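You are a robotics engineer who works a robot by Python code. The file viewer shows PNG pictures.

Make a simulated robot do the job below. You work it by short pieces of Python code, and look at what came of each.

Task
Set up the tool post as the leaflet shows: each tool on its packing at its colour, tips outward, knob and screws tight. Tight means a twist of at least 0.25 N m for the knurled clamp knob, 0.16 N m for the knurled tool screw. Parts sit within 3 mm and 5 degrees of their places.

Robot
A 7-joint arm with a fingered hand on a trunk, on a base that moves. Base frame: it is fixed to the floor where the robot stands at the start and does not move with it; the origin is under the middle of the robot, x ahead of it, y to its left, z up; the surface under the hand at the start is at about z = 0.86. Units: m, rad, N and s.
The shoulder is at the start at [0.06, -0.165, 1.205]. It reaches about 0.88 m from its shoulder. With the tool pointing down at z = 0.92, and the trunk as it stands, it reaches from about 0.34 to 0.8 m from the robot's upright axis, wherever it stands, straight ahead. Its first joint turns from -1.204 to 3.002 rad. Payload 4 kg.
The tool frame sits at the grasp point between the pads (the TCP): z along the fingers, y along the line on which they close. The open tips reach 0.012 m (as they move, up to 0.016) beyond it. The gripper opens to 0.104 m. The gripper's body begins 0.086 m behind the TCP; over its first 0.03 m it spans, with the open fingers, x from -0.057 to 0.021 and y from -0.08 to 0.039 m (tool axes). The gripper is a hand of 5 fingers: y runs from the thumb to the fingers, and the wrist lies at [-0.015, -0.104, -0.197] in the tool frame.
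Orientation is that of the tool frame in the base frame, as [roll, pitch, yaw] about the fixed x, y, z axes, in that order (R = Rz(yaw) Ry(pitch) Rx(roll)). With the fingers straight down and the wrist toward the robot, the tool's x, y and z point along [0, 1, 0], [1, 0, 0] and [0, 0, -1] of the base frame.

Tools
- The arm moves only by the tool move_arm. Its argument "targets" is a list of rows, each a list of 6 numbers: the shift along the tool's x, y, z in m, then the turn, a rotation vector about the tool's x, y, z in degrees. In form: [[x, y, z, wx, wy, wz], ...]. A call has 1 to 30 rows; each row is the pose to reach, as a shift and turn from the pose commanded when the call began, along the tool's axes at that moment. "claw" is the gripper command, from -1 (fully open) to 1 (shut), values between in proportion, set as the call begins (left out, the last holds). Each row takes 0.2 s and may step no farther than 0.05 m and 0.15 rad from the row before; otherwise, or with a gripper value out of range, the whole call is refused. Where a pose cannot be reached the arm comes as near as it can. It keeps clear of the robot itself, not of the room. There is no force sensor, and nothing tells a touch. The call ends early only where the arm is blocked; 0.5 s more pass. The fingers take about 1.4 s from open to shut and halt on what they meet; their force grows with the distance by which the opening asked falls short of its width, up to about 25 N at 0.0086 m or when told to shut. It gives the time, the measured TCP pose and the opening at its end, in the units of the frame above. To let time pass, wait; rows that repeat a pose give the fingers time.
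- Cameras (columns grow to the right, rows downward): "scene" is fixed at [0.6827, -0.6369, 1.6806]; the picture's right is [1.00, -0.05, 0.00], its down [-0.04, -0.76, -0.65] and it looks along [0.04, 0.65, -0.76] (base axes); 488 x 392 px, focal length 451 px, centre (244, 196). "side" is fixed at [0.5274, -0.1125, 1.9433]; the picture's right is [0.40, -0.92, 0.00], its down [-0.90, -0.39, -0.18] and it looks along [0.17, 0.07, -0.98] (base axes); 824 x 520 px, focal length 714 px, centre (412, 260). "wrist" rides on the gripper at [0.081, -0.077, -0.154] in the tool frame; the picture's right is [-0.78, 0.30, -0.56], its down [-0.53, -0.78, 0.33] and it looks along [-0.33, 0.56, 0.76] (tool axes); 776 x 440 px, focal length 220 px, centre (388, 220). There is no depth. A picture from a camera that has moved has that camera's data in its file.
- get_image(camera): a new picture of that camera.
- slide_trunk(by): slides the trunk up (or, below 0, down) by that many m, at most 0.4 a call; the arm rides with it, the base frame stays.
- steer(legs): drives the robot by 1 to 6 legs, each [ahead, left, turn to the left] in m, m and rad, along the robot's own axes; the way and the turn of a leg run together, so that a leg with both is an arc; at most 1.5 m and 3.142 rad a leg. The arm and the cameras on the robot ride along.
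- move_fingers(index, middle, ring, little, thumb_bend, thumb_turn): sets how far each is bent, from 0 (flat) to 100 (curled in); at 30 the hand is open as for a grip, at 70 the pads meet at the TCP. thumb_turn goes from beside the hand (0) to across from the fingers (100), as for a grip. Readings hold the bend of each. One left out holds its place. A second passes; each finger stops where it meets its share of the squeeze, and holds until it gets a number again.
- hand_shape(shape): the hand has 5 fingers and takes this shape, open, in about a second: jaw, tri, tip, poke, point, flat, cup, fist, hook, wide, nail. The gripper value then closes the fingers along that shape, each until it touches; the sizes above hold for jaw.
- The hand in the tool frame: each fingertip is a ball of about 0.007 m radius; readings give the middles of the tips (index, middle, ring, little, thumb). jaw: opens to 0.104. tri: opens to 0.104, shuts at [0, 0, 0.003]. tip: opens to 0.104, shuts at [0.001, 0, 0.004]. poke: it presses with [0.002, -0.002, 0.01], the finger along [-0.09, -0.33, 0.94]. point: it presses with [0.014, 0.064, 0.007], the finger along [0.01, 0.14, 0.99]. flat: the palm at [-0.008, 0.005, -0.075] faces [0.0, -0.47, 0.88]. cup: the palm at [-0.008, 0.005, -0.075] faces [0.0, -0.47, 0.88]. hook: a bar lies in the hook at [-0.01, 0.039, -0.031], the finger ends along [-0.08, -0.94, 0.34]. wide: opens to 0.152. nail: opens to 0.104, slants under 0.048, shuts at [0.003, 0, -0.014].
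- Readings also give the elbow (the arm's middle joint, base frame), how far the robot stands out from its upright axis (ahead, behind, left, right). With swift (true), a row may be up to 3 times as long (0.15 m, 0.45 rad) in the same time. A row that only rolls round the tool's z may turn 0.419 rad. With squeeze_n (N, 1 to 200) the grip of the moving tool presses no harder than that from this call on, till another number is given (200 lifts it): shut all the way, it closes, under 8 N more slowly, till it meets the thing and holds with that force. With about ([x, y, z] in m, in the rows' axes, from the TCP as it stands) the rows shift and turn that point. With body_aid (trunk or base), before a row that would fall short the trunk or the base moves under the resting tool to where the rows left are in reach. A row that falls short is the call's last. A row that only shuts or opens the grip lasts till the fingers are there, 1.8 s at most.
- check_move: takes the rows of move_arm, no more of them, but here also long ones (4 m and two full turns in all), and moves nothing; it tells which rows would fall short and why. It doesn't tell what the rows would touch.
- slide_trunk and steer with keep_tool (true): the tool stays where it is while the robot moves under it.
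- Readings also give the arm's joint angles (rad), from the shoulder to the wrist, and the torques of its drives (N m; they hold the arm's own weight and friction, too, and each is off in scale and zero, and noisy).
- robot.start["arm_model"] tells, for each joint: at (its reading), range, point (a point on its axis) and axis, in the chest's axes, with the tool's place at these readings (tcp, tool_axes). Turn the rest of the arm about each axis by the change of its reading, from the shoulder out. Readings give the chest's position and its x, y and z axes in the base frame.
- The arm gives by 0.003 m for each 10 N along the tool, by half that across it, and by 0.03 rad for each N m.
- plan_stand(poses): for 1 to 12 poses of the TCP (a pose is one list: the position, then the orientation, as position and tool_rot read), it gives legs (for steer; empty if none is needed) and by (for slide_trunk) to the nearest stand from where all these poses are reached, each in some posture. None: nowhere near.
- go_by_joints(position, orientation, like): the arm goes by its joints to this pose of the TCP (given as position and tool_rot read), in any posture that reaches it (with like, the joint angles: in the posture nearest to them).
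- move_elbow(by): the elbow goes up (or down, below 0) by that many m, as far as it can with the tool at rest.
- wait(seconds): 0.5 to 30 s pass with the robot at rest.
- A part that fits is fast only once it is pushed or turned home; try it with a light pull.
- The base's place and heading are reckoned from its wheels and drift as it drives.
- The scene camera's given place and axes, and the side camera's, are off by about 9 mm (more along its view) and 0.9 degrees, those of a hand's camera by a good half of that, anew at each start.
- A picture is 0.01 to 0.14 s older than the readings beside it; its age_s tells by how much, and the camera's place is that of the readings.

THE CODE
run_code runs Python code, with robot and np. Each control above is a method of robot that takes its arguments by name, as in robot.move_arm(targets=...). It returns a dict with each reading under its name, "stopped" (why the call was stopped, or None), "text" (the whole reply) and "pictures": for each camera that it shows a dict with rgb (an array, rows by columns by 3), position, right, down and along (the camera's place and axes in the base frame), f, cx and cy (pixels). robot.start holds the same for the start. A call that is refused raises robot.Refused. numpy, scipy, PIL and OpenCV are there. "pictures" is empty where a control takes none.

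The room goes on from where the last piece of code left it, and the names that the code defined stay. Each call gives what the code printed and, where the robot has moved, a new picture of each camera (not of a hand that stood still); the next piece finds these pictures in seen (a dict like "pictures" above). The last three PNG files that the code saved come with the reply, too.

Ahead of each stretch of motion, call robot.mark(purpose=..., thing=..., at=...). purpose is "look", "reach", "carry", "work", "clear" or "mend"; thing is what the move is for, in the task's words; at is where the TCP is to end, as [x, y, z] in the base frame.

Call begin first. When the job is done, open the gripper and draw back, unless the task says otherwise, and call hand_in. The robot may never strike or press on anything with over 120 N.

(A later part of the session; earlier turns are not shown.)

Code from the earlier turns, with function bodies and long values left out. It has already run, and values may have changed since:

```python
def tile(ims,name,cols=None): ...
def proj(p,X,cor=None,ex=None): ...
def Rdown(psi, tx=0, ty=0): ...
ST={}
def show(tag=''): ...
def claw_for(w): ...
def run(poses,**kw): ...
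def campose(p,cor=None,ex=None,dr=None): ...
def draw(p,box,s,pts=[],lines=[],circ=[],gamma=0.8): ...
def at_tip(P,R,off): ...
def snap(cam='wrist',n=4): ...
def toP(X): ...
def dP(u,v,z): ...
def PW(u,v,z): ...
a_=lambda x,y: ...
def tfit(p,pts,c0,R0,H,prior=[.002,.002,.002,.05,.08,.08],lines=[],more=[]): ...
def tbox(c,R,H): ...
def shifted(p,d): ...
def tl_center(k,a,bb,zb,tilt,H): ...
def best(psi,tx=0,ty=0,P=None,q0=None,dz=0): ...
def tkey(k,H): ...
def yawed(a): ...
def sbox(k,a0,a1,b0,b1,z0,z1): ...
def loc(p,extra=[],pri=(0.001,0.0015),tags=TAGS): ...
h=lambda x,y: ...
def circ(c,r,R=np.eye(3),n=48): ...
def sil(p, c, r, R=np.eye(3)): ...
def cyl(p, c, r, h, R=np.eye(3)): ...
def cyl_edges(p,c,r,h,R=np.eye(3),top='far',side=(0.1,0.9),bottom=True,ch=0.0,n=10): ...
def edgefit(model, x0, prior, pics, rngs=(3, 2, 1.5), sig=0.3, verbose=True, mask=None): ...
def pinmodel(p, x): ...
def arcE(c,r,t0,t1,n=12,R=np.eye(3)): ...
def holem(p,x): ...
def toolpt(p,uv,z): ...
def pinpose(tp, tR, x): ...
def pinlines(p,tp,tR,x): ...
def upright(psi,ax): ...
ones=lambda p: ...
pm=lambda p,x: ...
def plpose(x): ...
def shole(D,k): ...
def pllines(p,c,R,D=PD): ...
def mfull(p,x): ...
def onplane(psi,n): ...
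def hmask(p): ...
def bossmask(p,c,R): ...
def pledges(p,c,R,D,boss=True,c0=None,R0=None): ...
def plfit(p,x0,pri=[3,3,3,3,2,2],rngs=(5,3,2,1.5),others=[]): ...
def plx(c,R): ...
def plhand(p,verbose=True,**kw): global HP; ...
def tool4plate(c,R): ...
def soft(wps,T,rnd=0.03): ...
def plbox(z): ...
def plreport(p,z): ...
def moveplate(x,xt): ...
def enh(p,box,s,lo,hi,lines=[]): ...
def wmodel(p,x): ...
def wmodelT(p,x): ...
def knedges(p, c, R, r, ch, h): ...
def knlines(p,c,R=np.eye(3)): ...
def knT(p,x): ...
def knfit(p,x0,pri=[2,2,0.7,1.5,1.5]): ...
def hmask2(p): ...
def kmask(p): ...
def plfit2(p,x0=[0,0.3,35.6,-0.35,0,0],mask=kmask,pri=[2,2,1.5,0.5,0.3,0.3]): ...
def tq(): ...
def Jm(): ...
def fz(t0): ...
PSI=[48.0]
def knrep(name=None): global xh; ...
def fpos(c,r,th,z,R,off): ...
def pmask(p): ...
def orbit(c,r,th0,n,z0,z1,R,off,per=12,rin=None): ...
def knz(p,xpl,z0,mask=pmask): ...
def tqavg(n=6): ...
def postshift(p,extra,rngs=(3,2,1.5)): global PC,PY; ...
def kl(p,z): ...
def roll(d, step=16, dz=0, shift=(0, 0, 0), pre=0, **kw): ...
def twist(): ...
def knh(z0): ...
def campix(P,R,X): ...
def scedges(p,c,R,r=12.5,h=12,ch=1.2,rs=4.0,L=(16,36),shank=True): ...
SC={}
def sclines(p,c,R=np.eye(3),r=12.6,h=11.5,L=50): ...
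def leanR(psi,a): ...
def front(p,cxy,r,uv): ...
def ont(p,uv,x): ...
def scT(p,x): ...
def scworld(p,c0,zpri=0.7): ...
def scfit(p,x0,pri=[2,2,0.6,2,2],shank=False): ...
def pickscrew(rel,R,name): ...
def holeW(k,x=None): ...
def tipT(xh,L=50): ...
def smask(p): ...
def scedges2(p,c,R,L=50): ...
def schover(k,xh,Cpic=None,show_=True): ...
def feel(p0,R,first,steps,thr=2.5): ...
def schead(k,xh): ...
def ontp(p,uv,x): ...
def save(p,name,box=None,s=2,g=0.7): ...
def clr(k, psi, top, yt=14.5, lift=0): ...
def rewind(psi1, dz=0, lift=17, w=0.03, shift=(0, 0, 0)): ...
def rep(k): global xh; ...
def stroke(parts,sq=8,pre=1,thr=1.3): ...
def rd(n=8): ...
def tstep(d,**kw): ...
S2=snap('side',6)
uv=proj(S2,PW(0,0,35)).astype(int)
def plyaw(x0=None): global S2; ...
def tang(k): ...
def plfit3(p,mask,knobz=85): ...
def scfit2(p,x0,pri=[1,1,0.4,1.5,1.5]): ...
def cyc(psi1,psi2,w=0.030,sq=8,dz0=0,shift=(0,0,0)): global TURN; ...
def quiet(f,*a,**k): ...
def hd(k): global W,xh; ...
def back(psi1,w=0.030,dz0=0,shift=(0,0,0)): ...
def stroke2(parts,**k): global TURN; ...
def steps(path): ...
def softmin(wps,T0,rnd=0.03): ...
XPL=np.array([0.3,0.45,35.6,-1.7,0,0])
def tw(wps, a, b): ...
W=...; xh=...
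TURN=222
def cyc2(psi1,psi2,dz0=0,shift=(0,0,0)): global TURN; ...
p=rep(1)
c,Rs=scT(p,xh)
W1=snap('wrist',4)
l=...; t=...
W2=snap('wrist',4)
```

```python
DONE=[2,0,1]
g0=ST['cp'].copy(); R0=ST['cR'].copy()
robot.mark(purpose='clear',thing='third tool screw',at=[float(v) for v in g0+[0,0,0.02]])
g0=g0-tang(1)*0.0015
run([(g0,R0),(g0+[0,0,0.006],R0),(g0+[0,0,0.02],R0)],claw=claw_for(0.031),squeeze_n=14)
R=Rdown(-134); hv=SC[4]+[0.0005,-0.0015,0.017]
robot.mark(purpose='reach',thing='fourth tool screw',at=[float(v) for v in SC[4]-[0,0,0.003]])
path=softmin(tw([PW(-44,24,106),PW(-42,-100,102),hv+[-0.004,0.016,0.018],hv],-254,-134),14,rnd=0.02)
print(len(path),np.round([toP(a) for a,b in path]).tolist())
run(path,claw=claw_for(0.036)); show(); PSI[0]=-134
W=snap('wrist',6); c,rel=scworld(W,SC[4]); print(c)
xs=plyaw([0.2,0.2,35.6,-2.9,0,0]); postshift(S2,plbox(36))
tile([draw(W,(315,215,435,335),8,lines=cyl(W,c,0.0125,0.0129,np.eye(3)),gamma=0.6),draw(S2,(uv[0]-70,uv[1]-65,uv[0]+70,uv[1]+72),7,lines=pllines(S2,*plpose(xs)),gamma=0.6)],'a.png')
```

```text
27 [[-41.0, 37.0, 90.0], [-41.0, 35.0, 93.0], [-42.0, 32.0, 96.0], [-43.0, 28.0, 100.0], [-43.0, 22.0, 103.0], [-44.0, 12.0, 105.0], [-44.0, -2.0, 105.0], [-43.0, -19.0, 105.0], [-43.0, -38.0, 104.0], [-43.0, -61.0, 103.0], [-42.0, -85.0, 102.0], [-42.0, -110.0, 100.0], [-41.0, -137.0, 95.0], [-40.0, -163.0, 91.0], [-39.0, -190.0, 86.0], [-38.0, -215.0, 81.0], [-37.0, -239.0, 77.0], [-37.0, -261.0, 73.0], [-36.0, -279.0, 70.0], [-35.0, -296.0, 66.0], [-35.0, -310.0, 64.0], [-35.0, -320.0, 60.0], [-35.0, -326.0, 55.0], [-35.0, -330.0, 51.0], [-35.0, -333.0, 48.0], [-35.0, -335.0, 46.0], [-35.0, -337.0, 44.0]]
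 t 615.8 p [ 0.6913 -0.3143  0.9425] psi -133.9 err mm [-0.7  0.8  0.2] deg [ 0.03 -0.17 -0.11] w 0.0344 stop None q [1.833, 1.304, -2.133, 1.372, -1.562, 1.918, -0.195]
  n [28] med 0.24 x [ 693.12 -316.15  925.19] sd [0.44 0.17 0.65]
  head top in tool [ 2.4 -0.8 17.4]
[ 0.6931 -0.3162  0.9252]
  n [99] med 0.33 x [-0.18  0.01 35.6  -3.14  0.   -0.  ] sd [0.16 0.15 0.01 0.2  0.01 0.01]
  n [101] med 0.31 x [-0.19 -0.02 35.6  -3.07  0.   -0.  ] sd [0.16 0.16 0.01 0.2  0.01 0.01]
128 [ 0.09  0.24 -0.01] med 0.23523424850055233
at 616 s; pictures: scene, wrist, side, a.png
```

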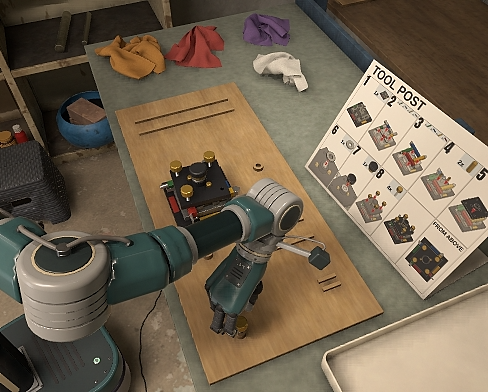

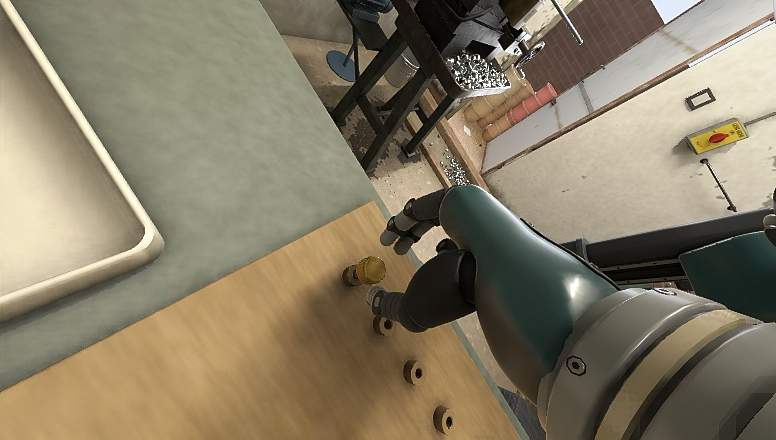

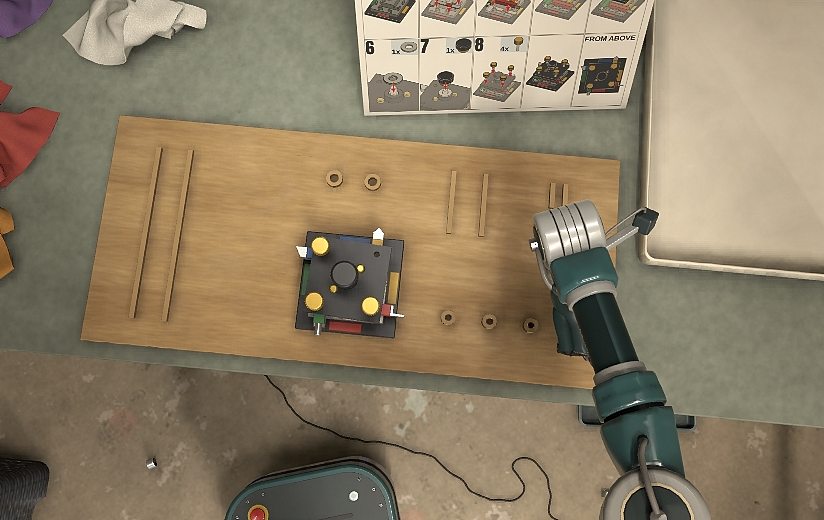

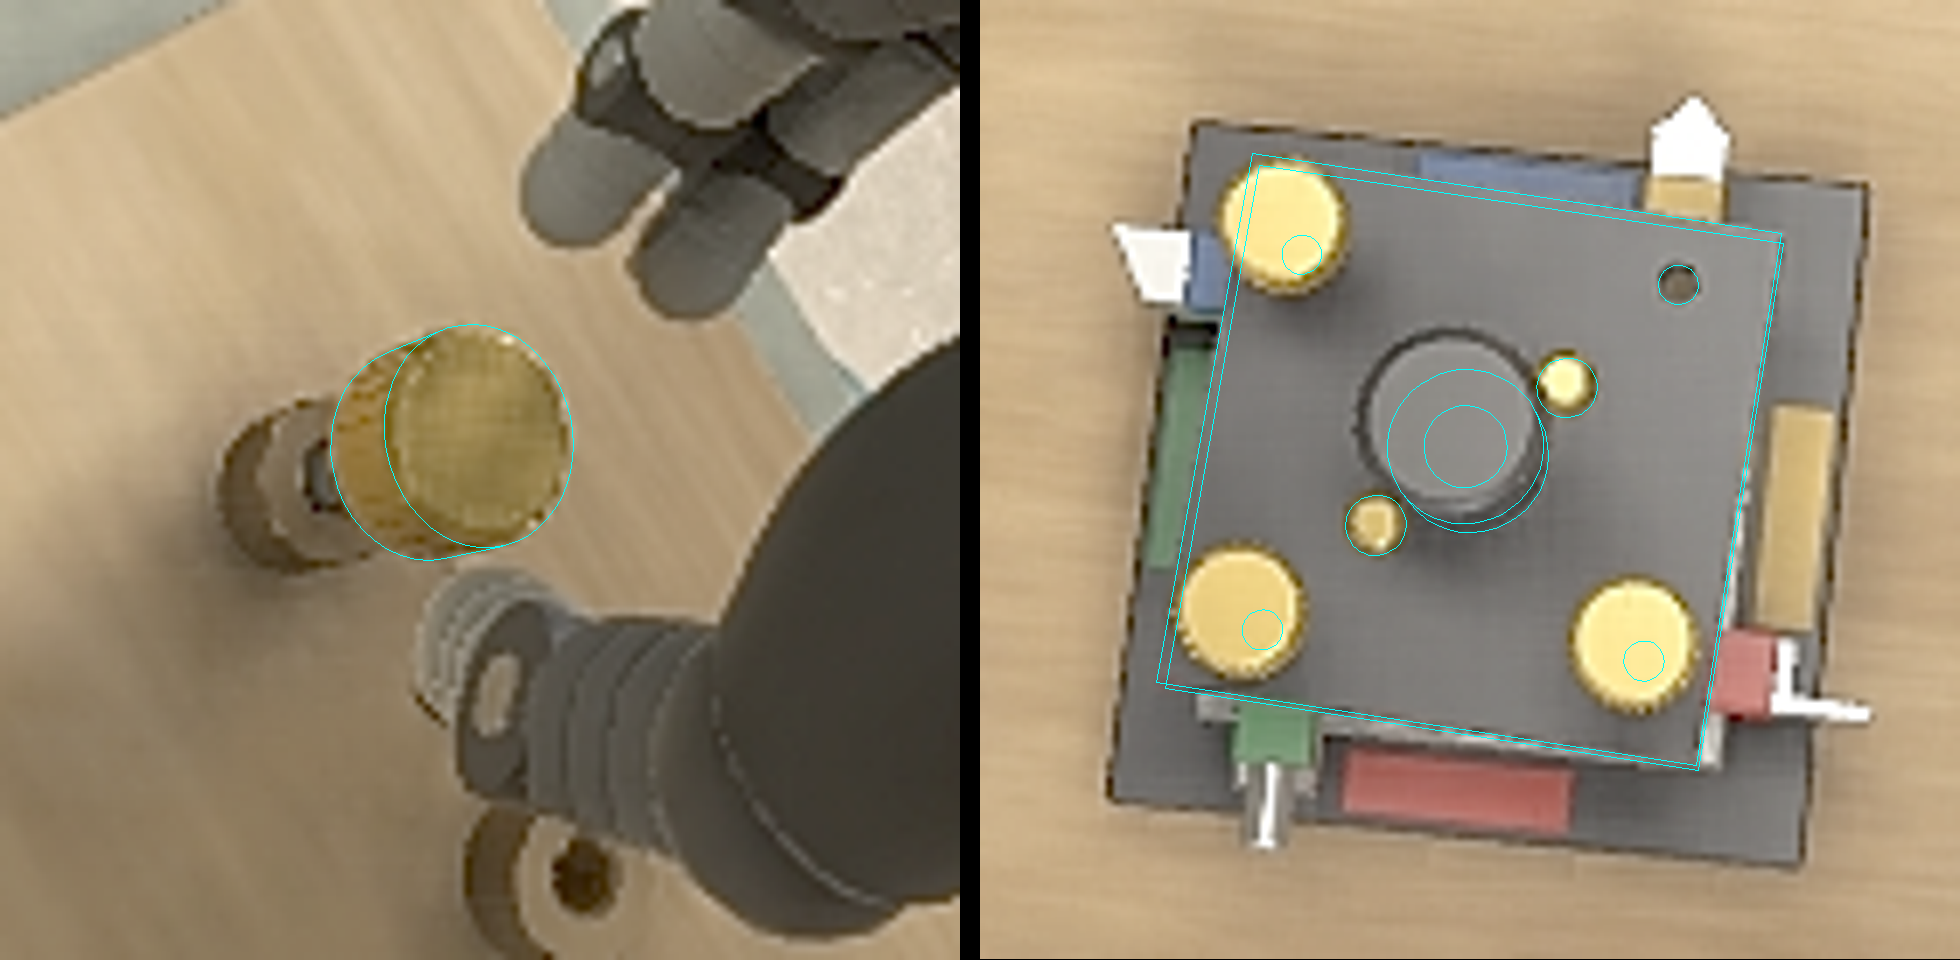

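```python
XPL=np.array([-0.1,0.1,35.6,-3.05,0,0]); HOLE=3
rel2=rel+np.array([-0.54,0.51,1])*0.0019
pickscrew(rel2,R,'fourth tool screw')
W=snap('wrist',6); x_=scfit2(W,[0.3,0,-2.5,0,0],pri=[2,2,3,2,2]); xh=scfit2(W,[0.3,0.2,-2.7,0,0]); c,Rs=scT(W,xh)
tile([draw(W,(335,235,415,300),12,lines=sclines(W,c,Rs,h=12.9),gamma=0.6)],'a.png')
print([ (q,round(clr(3,q,73.8),1)) for q in (-25,-35,-40,-45,-50,-60)])
```

```text
t 618.2 p [ 0.6929 -0.3151  0.92  ] psi -133.9 err mm [-0.2  0.9 -0.3] deg [ 0.03 -0.17 -0.11] w 0.0169 stop None q [1.827, 1.278, -2.204, 1.349, -1.534, 1.845, -0.197]
[[0.0083, 0.0146, 0.0044], [-0.0095, 0.0144, 0.0039], [-0.0246, -0.0067, -0.0595], [-0.0349, -0.0077, -0.0662], [-0.0003, -0.0169, 0.0031]]
 t 619.5 p [ 0.6937 -0.3163  0.9491] psi -133.9 err mm [ 0.6 -0.3 -1.2] deg [ 0.03 -0.17 -0.11] w 0.0167 stop None q [1.887, 1.302, -2.175, 1.37, -1.553, 1.93, -0.202]
[[0.0083, 0.0146, 0.0044], [-0.0093, 0.0143, 0.0043], [-0.0256, -0.0051, -0.0659], [-0.0362, -0.0062, -0.0708], [-0.0003, -0.0169, 0.0031]]
  n [38] med 0.18 x [ 1.14  0.   -4.9   1.33 -0.82] sd [0.68 0.74 1.26 0.62 0.56]
  n [37] med 0.21 x [ 0.16  0.59 -2.92  1.17 -0.59] sd [0.35 0.5  0.54 0.67 0.55]
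[(-25, np.float64(3.8)), (-35, np.float64(4.7)), (-40, np.float64(5.5)), (-45, np.float64(6.6)), (-50, np.float64(8.0)), (-60, np.float64(11.3))]
at 620 s; pictures: scene, wrist, side, a.png
```

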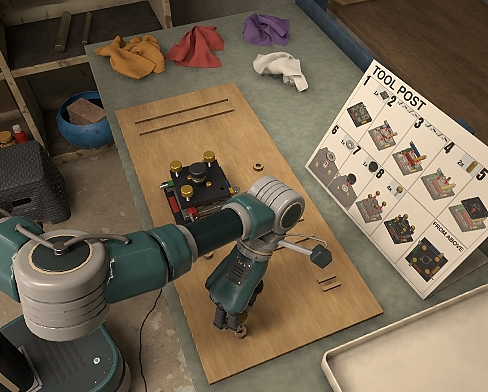

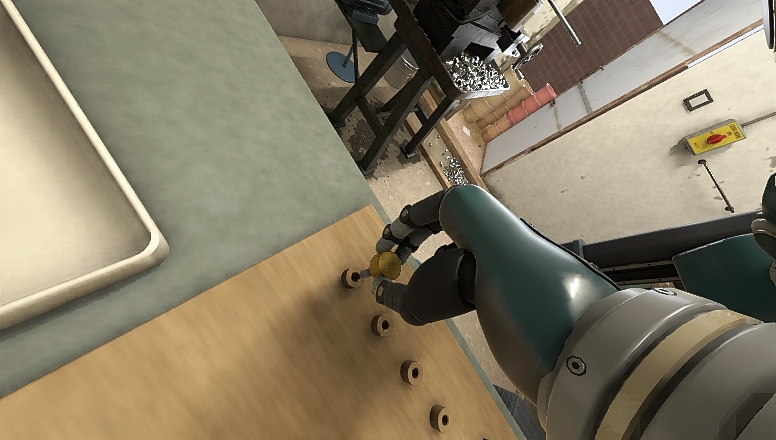

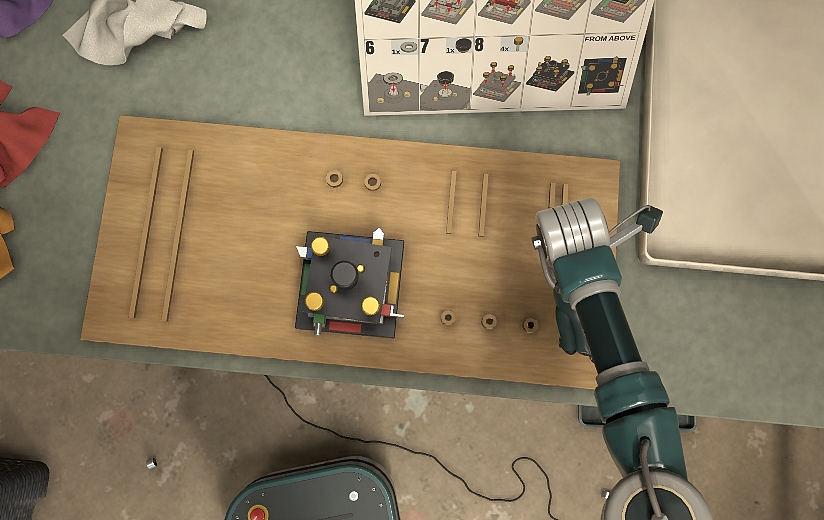

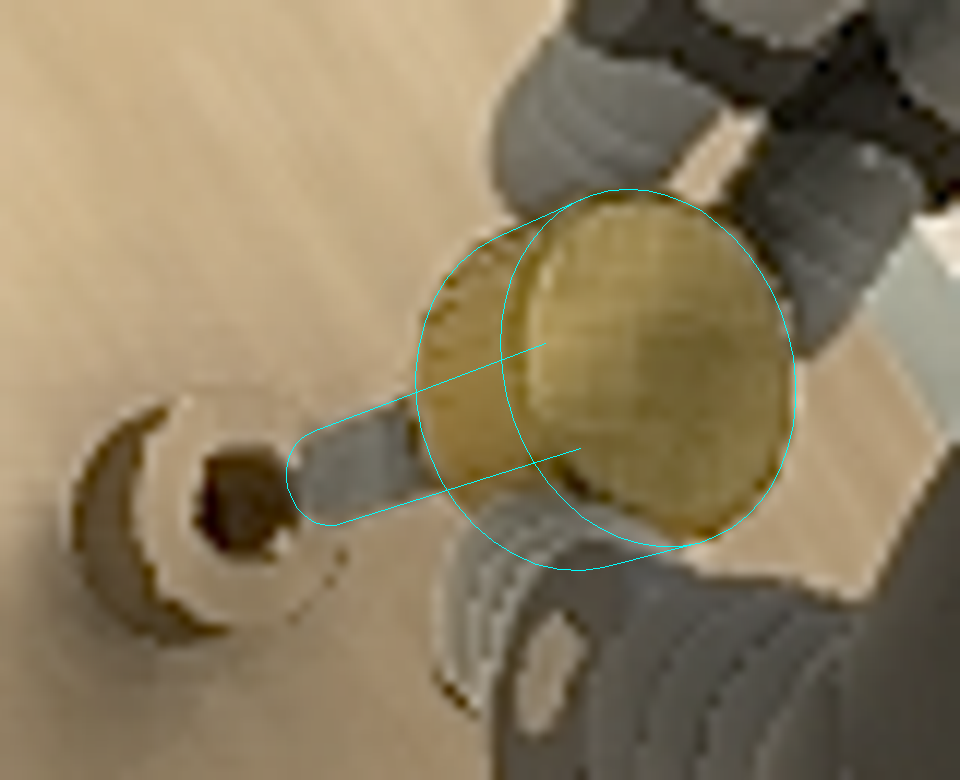

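```python
xh=np.array([0.3,0.5,-3.2,1.15,-0.6]); R=Rdown(-38); tip=tipT(xh)
g=at_tip(holeW(3)+[0,0,0.005],R,tip)
path=softmin(tw([PW(-24,-295,78),PW(30,-90,110),g+[0,0,0.014],g],-134,-38),16,rnd=0.02)
print(len(path),np.round([toP(a+b@tip) for a,b in path]).tolist())
run(path); show(); PSI[0]=-38
W,xh,d,Rs=schover(3,xh)
```

```text
22 [[-34.0, -336.0, 6.0], [-33.0, -333.0, 8.0], [-32.0, -328.0, 11.0], [-30.0, -321.0, 15.0], [-28.0, -312.0, 21.0], [-25.0, -299.0, 28.0], [-20.0, -281.0, 33.0], [-15.0, -260.0, 37.0], [-9.0, -237.0, 40.0], [-2.0, -211.0, 44.0], [5.0, -184.0, 48.0], [12.0, -158.0, 53.0], [19.0, -132.0, 57.0], [25.0, -108.0, 60.0], [30.0, -87.0, 62.0], [34.0, -69.0, 60.0], [37.0, -54.0, 57.0], [38.0, -45.0, 54.0], [39.0, -40.0, 50.0], [40.0, -38.0, 46.0], [40.0, -38.0, 43.0], [40.0, -38.0, 41.0]]
 t 624.3 p [ 0.678  -0.0078  0.9862] psi -38.0 err mm [-1.5  0.   0.7] deg [ 0.15 -0.06  0.03] w 0.0156 stop None q [1.918, 0.857, -2.107, 1.862, -1.948, 1.646, -0.906]
  n [18] med 0.15 x [-0.2  -0.12 35.35 -3.26  0.02 -0.03] sd [0.58 0.42 1.06 0.44 0.29 0.29]
  n [37] med 0.13 x [ 0.61  0.44 -3.27  0.71 -1.59] sd [0.29 0.3  0.39 0.42 0.43]
  tip - hole (post mm) [-0.72  0.18  4.13] head - hole [ 0.91  0.46 54.11] lean [1.7  0.85]
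  n [105] med 0.49 x [ 0.78 -0.67 35.6  -3.1   0.    0.  ] sd [0.24 0.46 0.01 0.14 0.01 0.01]
at 624 s; pictures: scene, wrist, side, a.png
```

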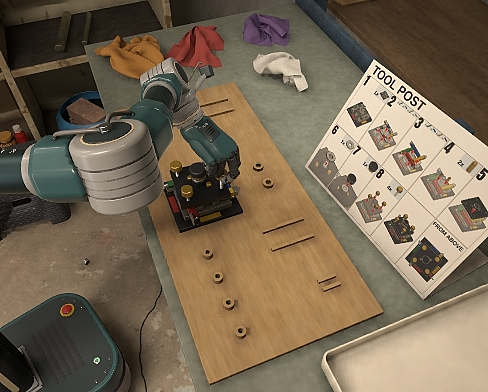

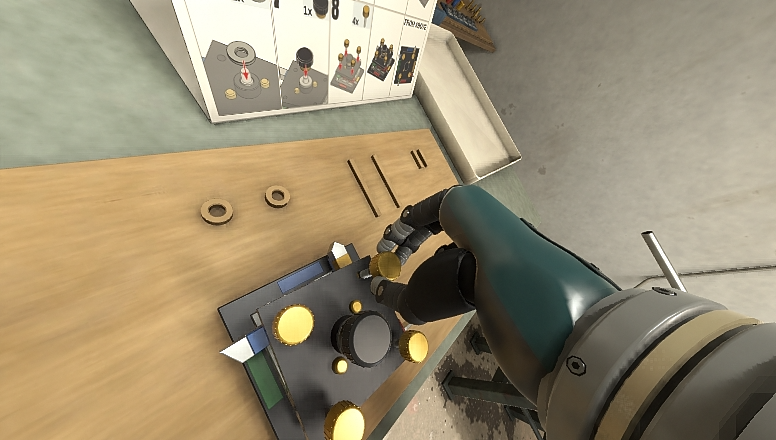

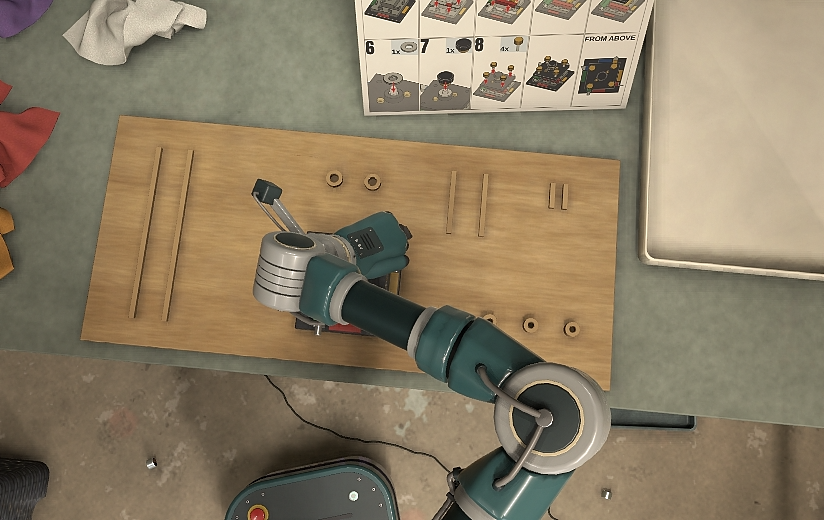

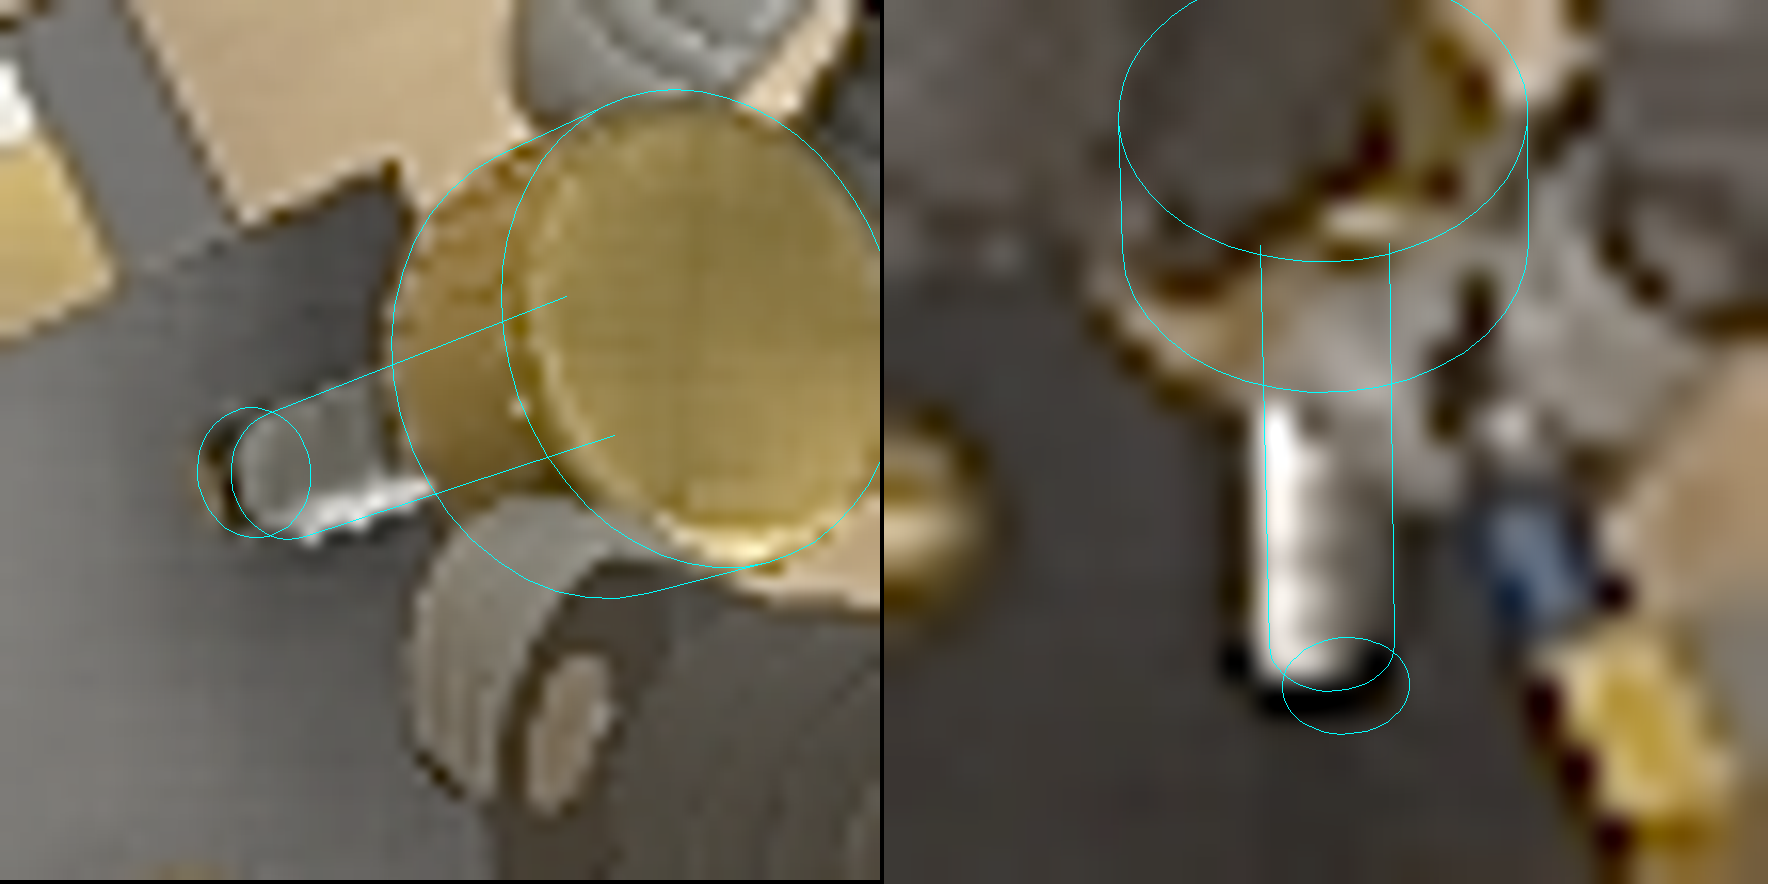

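```python
t0=tq().copy(); R=ST['cR'].copy(); p0=ST['cp']+dP(0.7,-0.1,0)
run([(p0-[0,0,0.001],R),(p0-[0,0,0.004],R),(p0-[0,0,0.0075],R)]); show(); f=fz(t0); print('Fz %.1f'%f)
W,xh,d=schead(3,xh); top=d[2]*1000+35.6
if f<2.5:
    corr=-np.r_[d[:2],0]*0.8; p1=ST['cp']+corr-[0,0,(top-72.8)/1000]
    run([(ST['cp']+corr*0.6-[0,0,0.002],R),(ST['cp']+corr-[0,0,0.0055],R),(p1+[0,0,0.0015],R),(p1,R)]); show(); print('Fz %.1f'%fz(t0))
    W,xh,d=schead(3,xh)
c,Rs=scT(W,xh); tile([draw(W,(335,215,435,315),9,lines=sclines(W,c,Rs,h=12.9),gamma=0.6)],'a.png')
```

```text
t 625.3 p [ 0.6805 -0.0067  0.9775] psi -38.2 err mm [ 0.3  1.  -0.5] deg [ 0.15 -0.17  0.2 ] w 0.0143 stop None q [1.902, 0.857, -2.11, 1.859, -1.958, 1.634, -0.899]
Fz -0.4
  n [16] med 0.15 x [ 1.16  0.72 35.38 -3.23 -0.01 -0.02] sd [0.67 0.39 1.21 0.4  0.29 0.29]
  n [23] med 0.24 x [ 0.35  0.17 -3.32  0.01 -0.03] sd [0.23 0.28 0.3  0.3  0.3 ]
  head - hole [ 0.86  0.08 46.7 ] top at 82.3
 t 626.4 p [ 0.6792 -0.008   0.9689] psi -38.2 err mm [-0.3 -0.   0.4] deg [ 0.09 -0.06  0.2 ] w 0.0152 stop None q [1.887, 0.855, -2.115, 1.859, -1.972, 1.623, -0.887]
Fz 2.6
  n [15] med 0.14 x [-0.09  0.52 35.87 -3.27  0.01 -0.02] sd [0.66 0.4  1.15 0.41 0.29 0.29]
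  n [22] med 0.28 x [ 0.67 -0.1  -3.4   0.   -0.03] sd [0.24 0.3  0.33 0.3  0.3 ]
  head - hole [ 0.22  0.12 37.82] top at 73.4
at 626 s; pictures: scene, wrist, side, a.png
```

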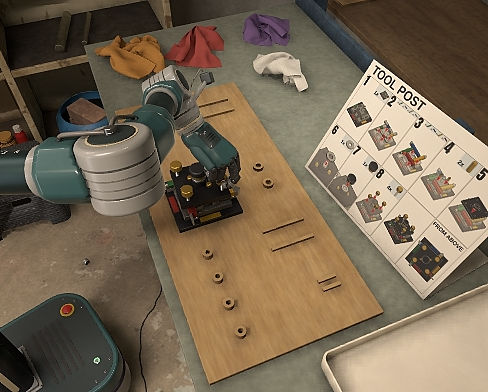

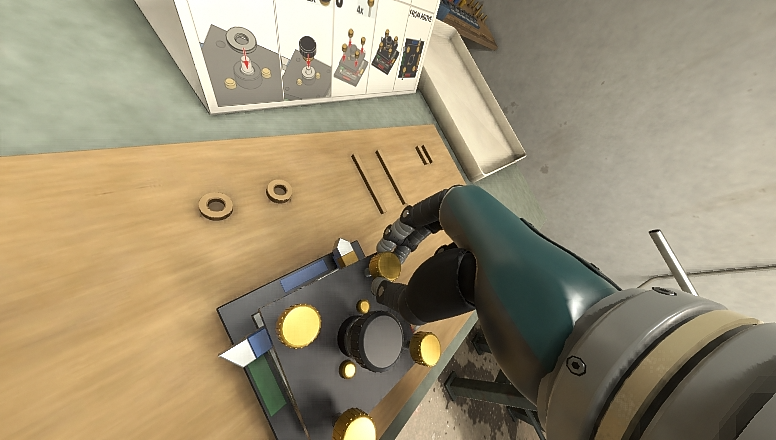

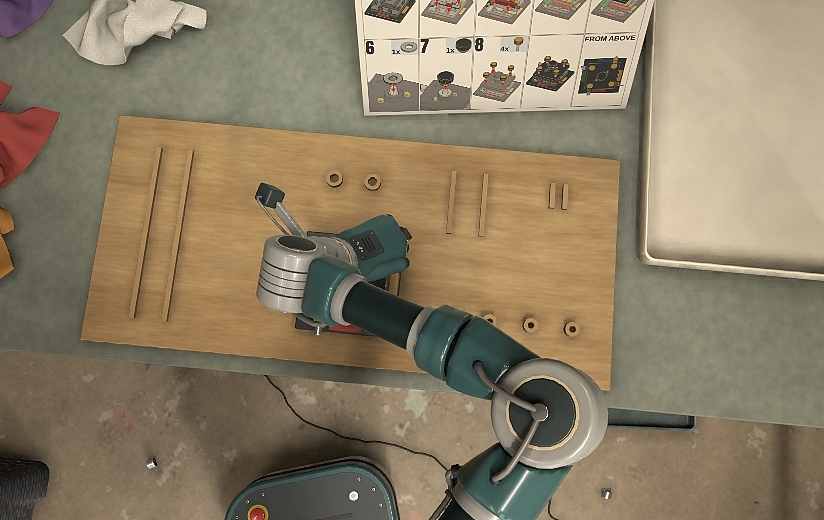

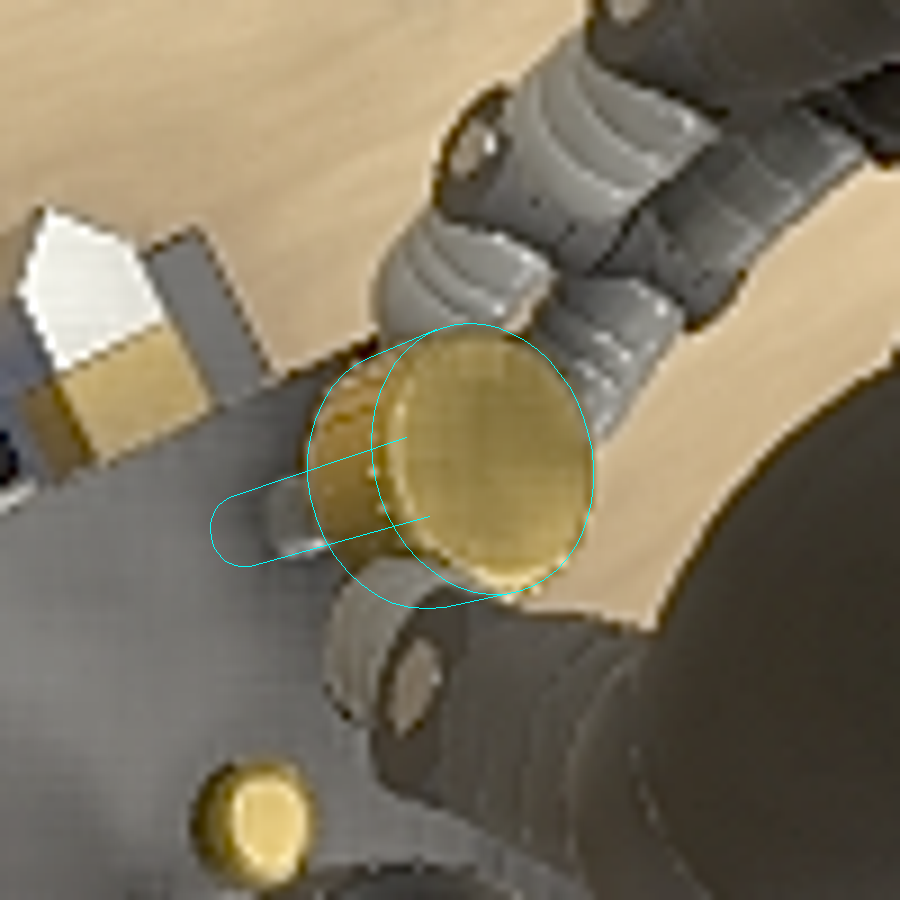

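```python
print(robot.check_move(targets=[[0,0,0,0,0,float(a)] for a in (-40,-70,-80,-84,-88)])['text'][:300])
robot.mark(purpose='work',thing='fourth tool screw',at=[float(v) for v in ST['cp']])
sh=ST['cR']@np.array([0.0004,0,0])
roll(118,step=17,dz=0.9,shift=sh); TURN=118; p=rep(3)
c,Rs=scT(p,xh); tile([draw(p,(335,215,435,315),9,lines=sclines(p,c,Rs,h=12.9),gamma=0.6)],'a.png')
print([ (q,round(clr(3,q,70,20.5),1)) for q in (-150,-155,-160)])
```

```text
every row is in reach
fingertips at the last pose, as now bent (base frame): [[0.682, 0.009, 0.964], [0.695, -0.002, 0.964], [0.695, -0.028, 1.034], [0.704, -0.036, 1.039], [0.669, -0.022, 0.965]]
 t 628.4 p [ 0.6796 -0.0068  0.9682] psi -156.1 err mm [-0.2  0.9  0.6] deg [-0.38 -0.06  0.06] w 0.0159 stop None q [1.703, 0.667, -1.988, 1.054, -1.0, 1.906, 0.517]
   tips [0.0092, 0.0145, 0.0043] [-0.0081, 0.0132, 0.0043] [0.0004, -0.0172, 0.0031] twist 0.1 tq [15.25, 0.55, 5.96, -1.58, 0.47, 0.19, 0.04]
  n [32] med 0.09 x [ 0.75 -0.74 36.11 -3.34  0.05 -0.05] sd [0.42 0.32 1.   0.21 0.28 0.3 ]
  n [22] med 0.20 x [ 0.51 -0.28 -3.48 -0.02 -0.  ] sd [0.25 0.28 0.32 0.3  0.3 ]
  head - hole [-0.06  0.18 37.38] top at 73.0
[(-150, np.float64(9.9)), (-155, np.float64(6.8)), (-160, np.float64(3.7))]
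at 628 s; pictures: scene, wrist, side, a.png
```

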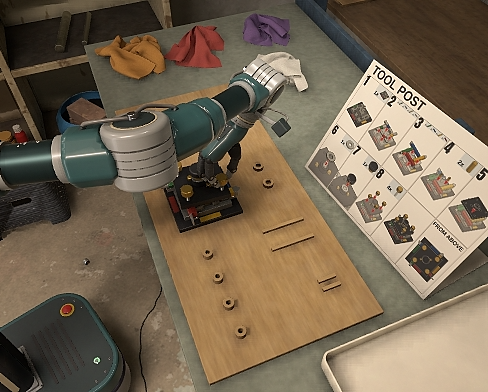

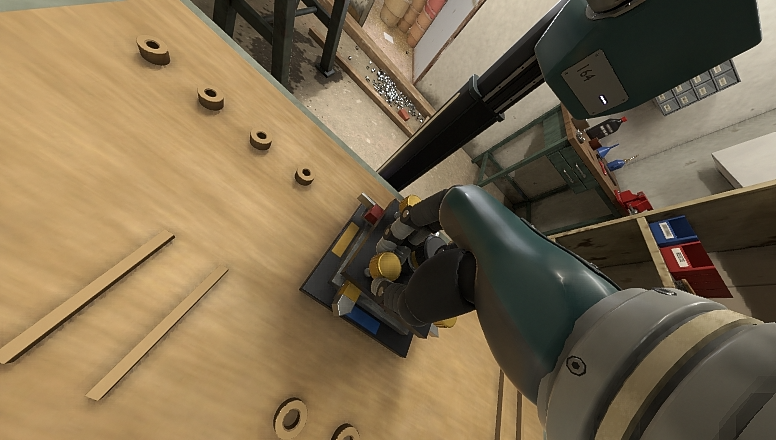

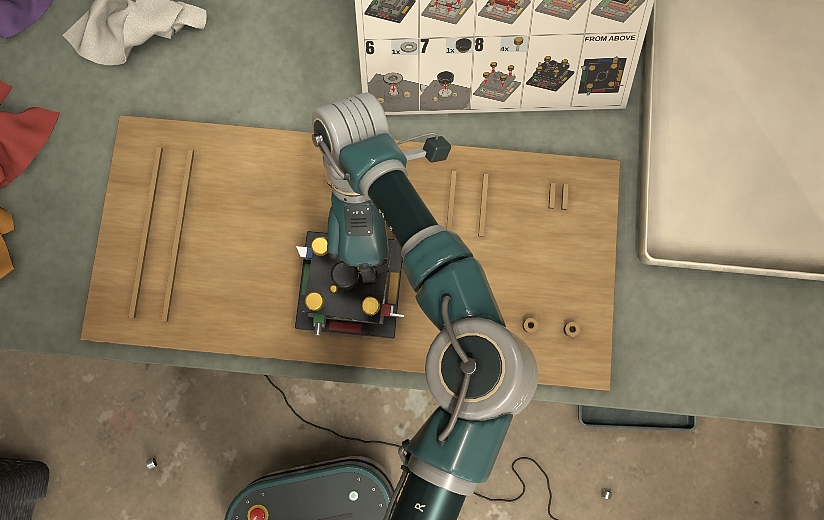

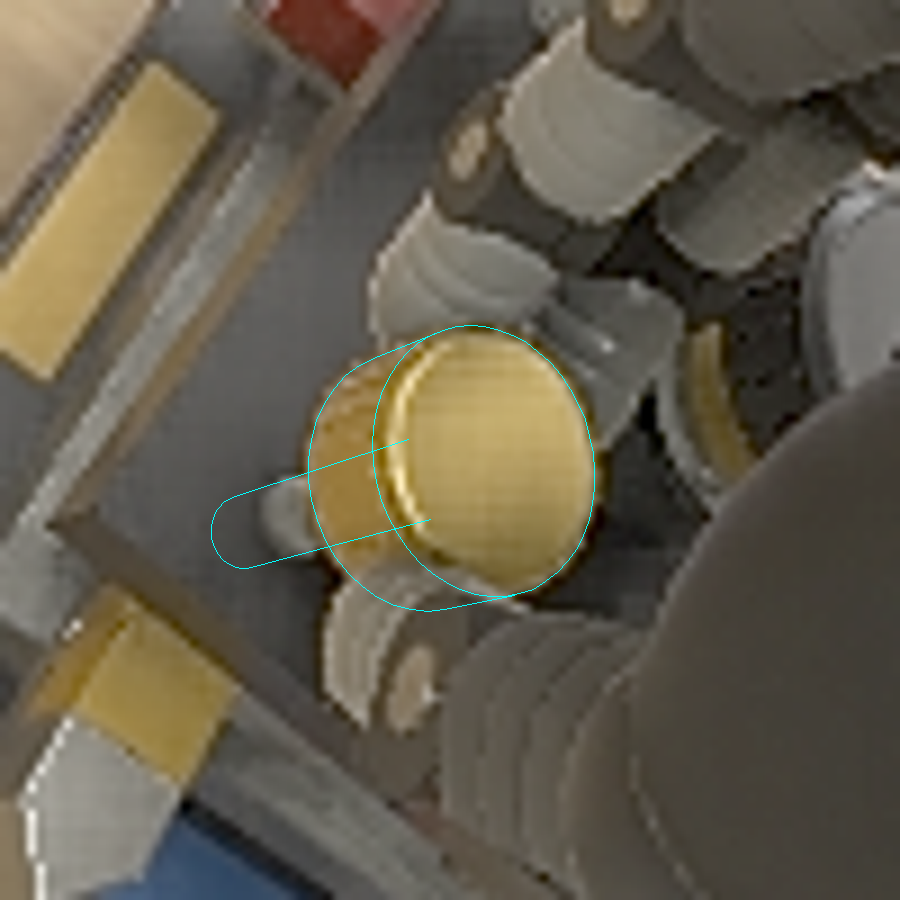

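```python
for i in range(2):
    ok=cyc2(47,-158,dz0=-1.3 if i==0 else 0)
    if not ok or twist()>2.6: break
xh[2]=-3.0; p=rep(3); c,Rs=scT(p,xh); tile([draw(p,(335,215,435,315),9,lines=sclines(p,c,Rs,h=12.9),gamma=0.6)],'a.png')
```

```text
TURN 323 t 636.6 twist 1.1 [ 0.9  0.8 -0.2] [0.0096, 0.0149, 0.0039] [-0.0079, 0.0152, 0.0036] [-0.0003, -0.0177, 0.0038]
TURN 528 t 645.1 twist 0.7 [ 0.3  0.6 -0.3] [0.0098, 0.015, 0.0037] [-0.0091, 0.0143, 0.0035] [-0.0004, -0.018, 0.0024]
 t 645.1 p [ 0.6801 -0.0071  0.9672] psi -158.2 err mm [ 0.3  0.6 -0.3] deg [-0.26  0.17  0.24] w 0.0179 stop None q [1.693, 0.668, -1.983, 1.047, -0.991, 1.897, 0.545]
   tips [0.0098, 0.015, 0.0037] [-0.0091, 0.0143, 0.0035] [-0.0004, -0.018, 0.0024] twist 0.7 tq [18.48, 0.52, 6.52, -1.84, 0.22, 0.5, 0.17]
  n [30] med 0.10 x [ 0.12  0.18 35.69 -3.14 -0.08 -0.05] sd [0.54 0.43 1.42 0.21 0.31 0.3 ]
  n [22] med 0.34 x [-0.31  0.09 -3.16 -0.03 -0.02] sd [0.35 0.33 0.43 0.31 0.3 ]
  head - hole [ 0.34  0.08 37.26] top at 72.9
at 645 s; pictures: scene, wrist, side, a.png
```

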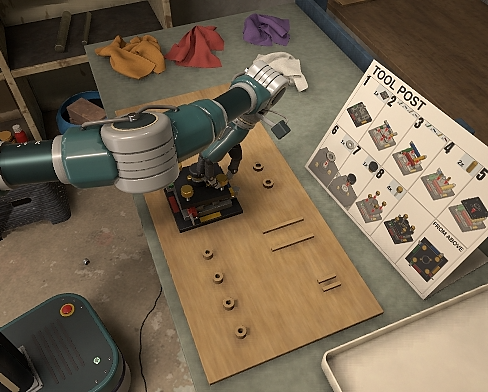

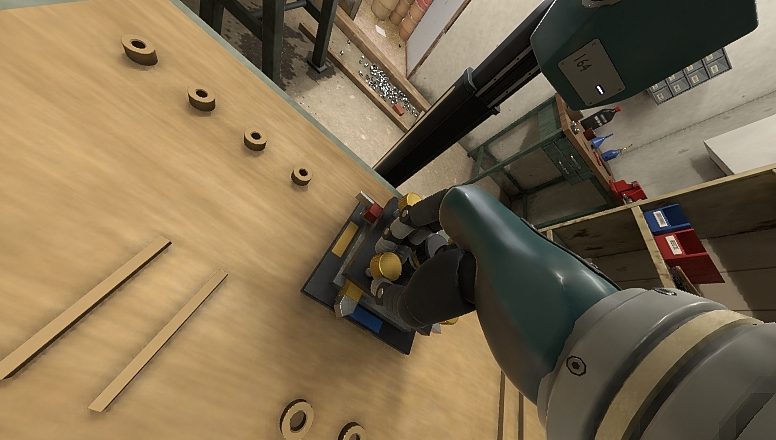

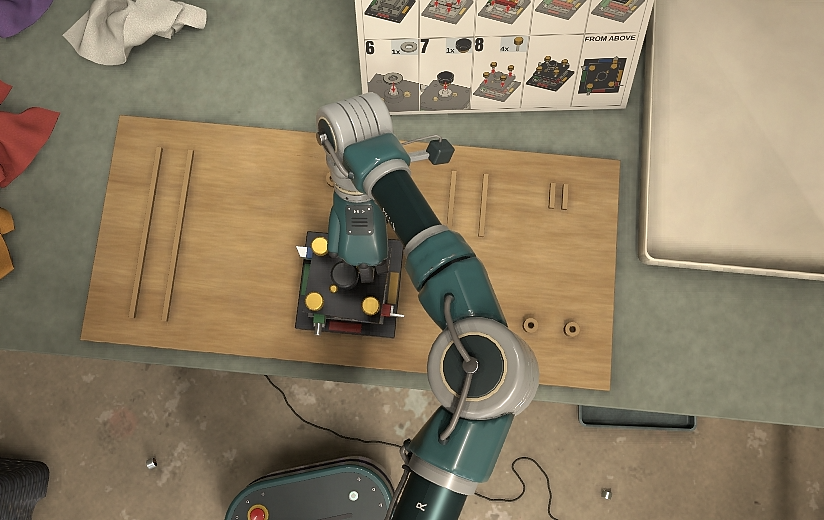

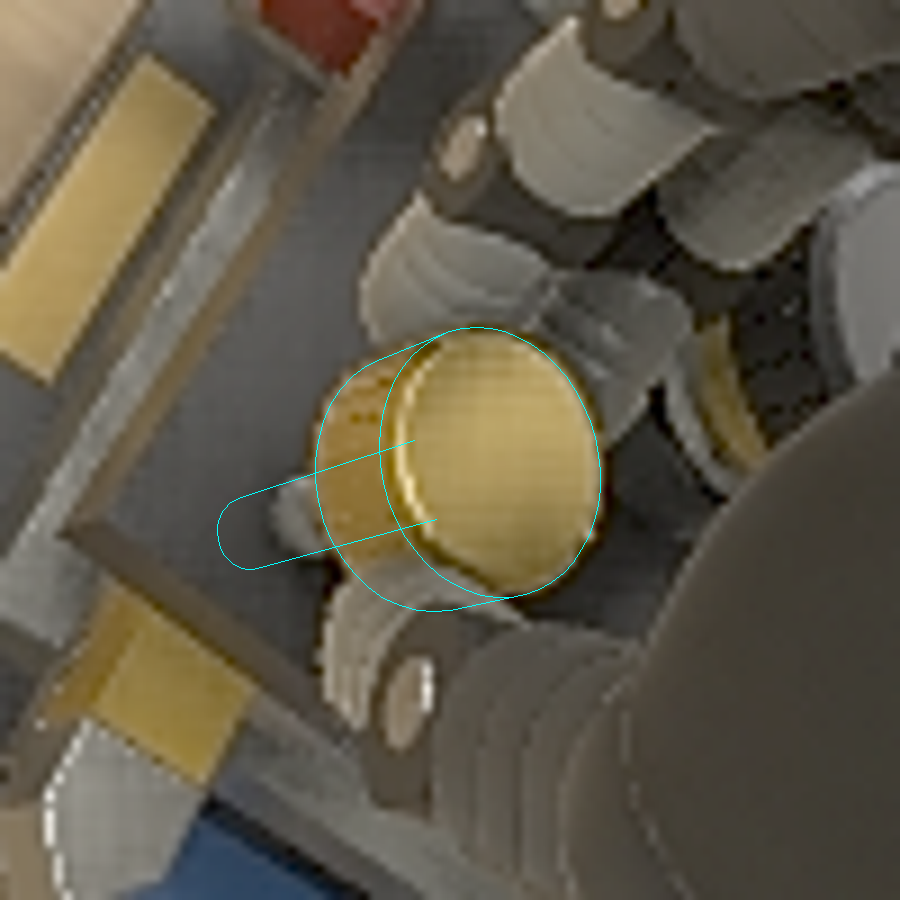

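```python
def shanklen(p,xh,Lr=np.arange(30,42,0.25)):
    c,_=scT(p,xh); t=campose(p)[0]-c; a0=np.arctan2(t[1],t[0]); g=p['rgb'].astype(np.float32).mean(2); from scipy.ndimage import map_coordinates
    Ls=np.arange(27,46,0.1); prof=[]
    for L in Ls:
        a=a0+np.linspace(-0.7,0.7,9); X=c+np.c_[0.004*np.cos(a),0.004*np.sin(a),-np.ones(9)*L/1000]; u=proj(p,X); prof.append(map_coordinates(g,[u[:,1]-0.5,u[:,0]-0.5],order=3).mean())
    prof=np.array(prof); from scipy.ndimage import gaussian_filter1d
    d=gaussian_filter1d(prof,6,order=1); m=(Ls>31)&(Ls<43); L=Ls[m][np.argmin(d[m])]; return L+35.6,Ls,prof
for i in range(3):
    q=snap('wrist',6); x_=quiet(scfit,q,[0,0,-3,0,0],pri=[1.5,1.5,0.3,0.3,0.3]); L,Ls,prof=shanklen(q,x_); print(round(L,2),np.round(prof[::10]))
L,Ls,prof=shanklen(W,[0.67,-0.1,-3.4,0,0]); print('at contact',L,np.round(prof[::10]))
loc(p,plbox(36)); c,_=scT(p,xh); print(toP(c))
```

```text
71.7 [64. 55. 47. 50. 58. 62. 61. 58. 50. 40. 29. 21. 18. 20. 23. 25. 26. 27. 28.]
71.7 [63. 54. 46. 49. 57. 60. 60. 57. 50. 39. 28. 20. 17. 19. 23. 24. 25. 26. 27.]
71.7 [64. 54. 47. 49. 57. 60. 60. 57. 50. 39. 28. 20. 17. 19. 22. 24. 25. 26. 27.]
at contact 73.10000000000015 [47. 41. 37. 37. 40. 43. 46. 47. 47. 46. 41. 35. 31. 30. 34. 38. 41. 44. 46.]
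  locate n 51 med 0.19 ex [-0.8  0.7  2.5 -0.5  0.   0.1]
true [ 0.6788 -0.0074  0.9655] psi -158.15 true-cmd mm [-1.   0.3 -2. ] deg [-0.36  0.13  0.15]
[ 39.4753 -37.5846  70.4822]
at 645 s; pictures: none, as the robot has not moved
```

```python
for i in range(2):
    ok=cyc2(47,-158)
    if not ok or twist()>2.6: break
else:
    rewind(47); st=stroke2([130,22],thr=2.4)
xh[2]=-3.0; p=rep(3); print(shanklen(p,xh)[0])
c,Rs=scT(p,xh); tile([draw(p,(335,215,435,315),9,lines=sclines(p,c,Rs,h=12.9),gamma=0.6)],'a.png')
```

```text
TURN 733 t 653.5 twist -0.1 [0.4 0.1 0.4] [0.0092, 0.0155, 0.0041] [-0.0097, 0.0143, 0.0037] [-0.0002, -0.0183, 0.0033]
TURN 938 t 661.8 twist -0.2 [1.7 0.9 0.7] [0.009, 0.0154, 0.0045] [-0.0081, 0.0146, 0.003] [0.0007, -0.0184, 0.0028]
psi -83 twist 1.1 lag -0.01 tq7 0.08 w 0.0179 [ 0.   1.4 -0.5] [0.0092, 0.016, 0.0042] [-0.0092, 0.0159, 0.0036] [-0.0011, -0.0165, 0.003]
psi -105 twist 1.7 lag 0.27 tq7 0.12 w 0.0168 [0.4 2.3 0.5] [0.0092, 0.016, 0.0042] [-0.008, 0.0162, 0.0039] [-0.0011, -0.0165, 0.003]
TURN 1090 free
 t 670.3 p [ 0.6802 -0.0054  0.966 ] psi -104.7 err mm [0.4 2.3 0.5] deg [-0.03  0.34 -0.27] w 0.0168 stop None q [1.782, 0.639, -2.079, 1.34, -1.386, 1.887, -0.113]
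   tips [0.0092, 0.016, 0.0042] [-0.008, 0.0162, 0.0039] [-0.0011, -0.0165, 0.003] twist 1.7 tq [15.69, 0.94, 6.39, -1.26, 0.41, 0.86, 0.12]
  n [32] med 0.15 x [ 0.02  1.04 37.85 -3.42 -0.01 -0.25] sd [0.37 0.2  0.54 0.19 0.27 0.57]
  n [22] med 0.34 x [-0.97  0.36 -3.2  -0.02 -0.04] sd [0.41 0.41 0.55 0.3  0.31]
  head - hole [-0.36 -0.09 34.05] top at 69.6
69.9000000000001
at 670 s; pictures: scene, wrist, side, a.png
```

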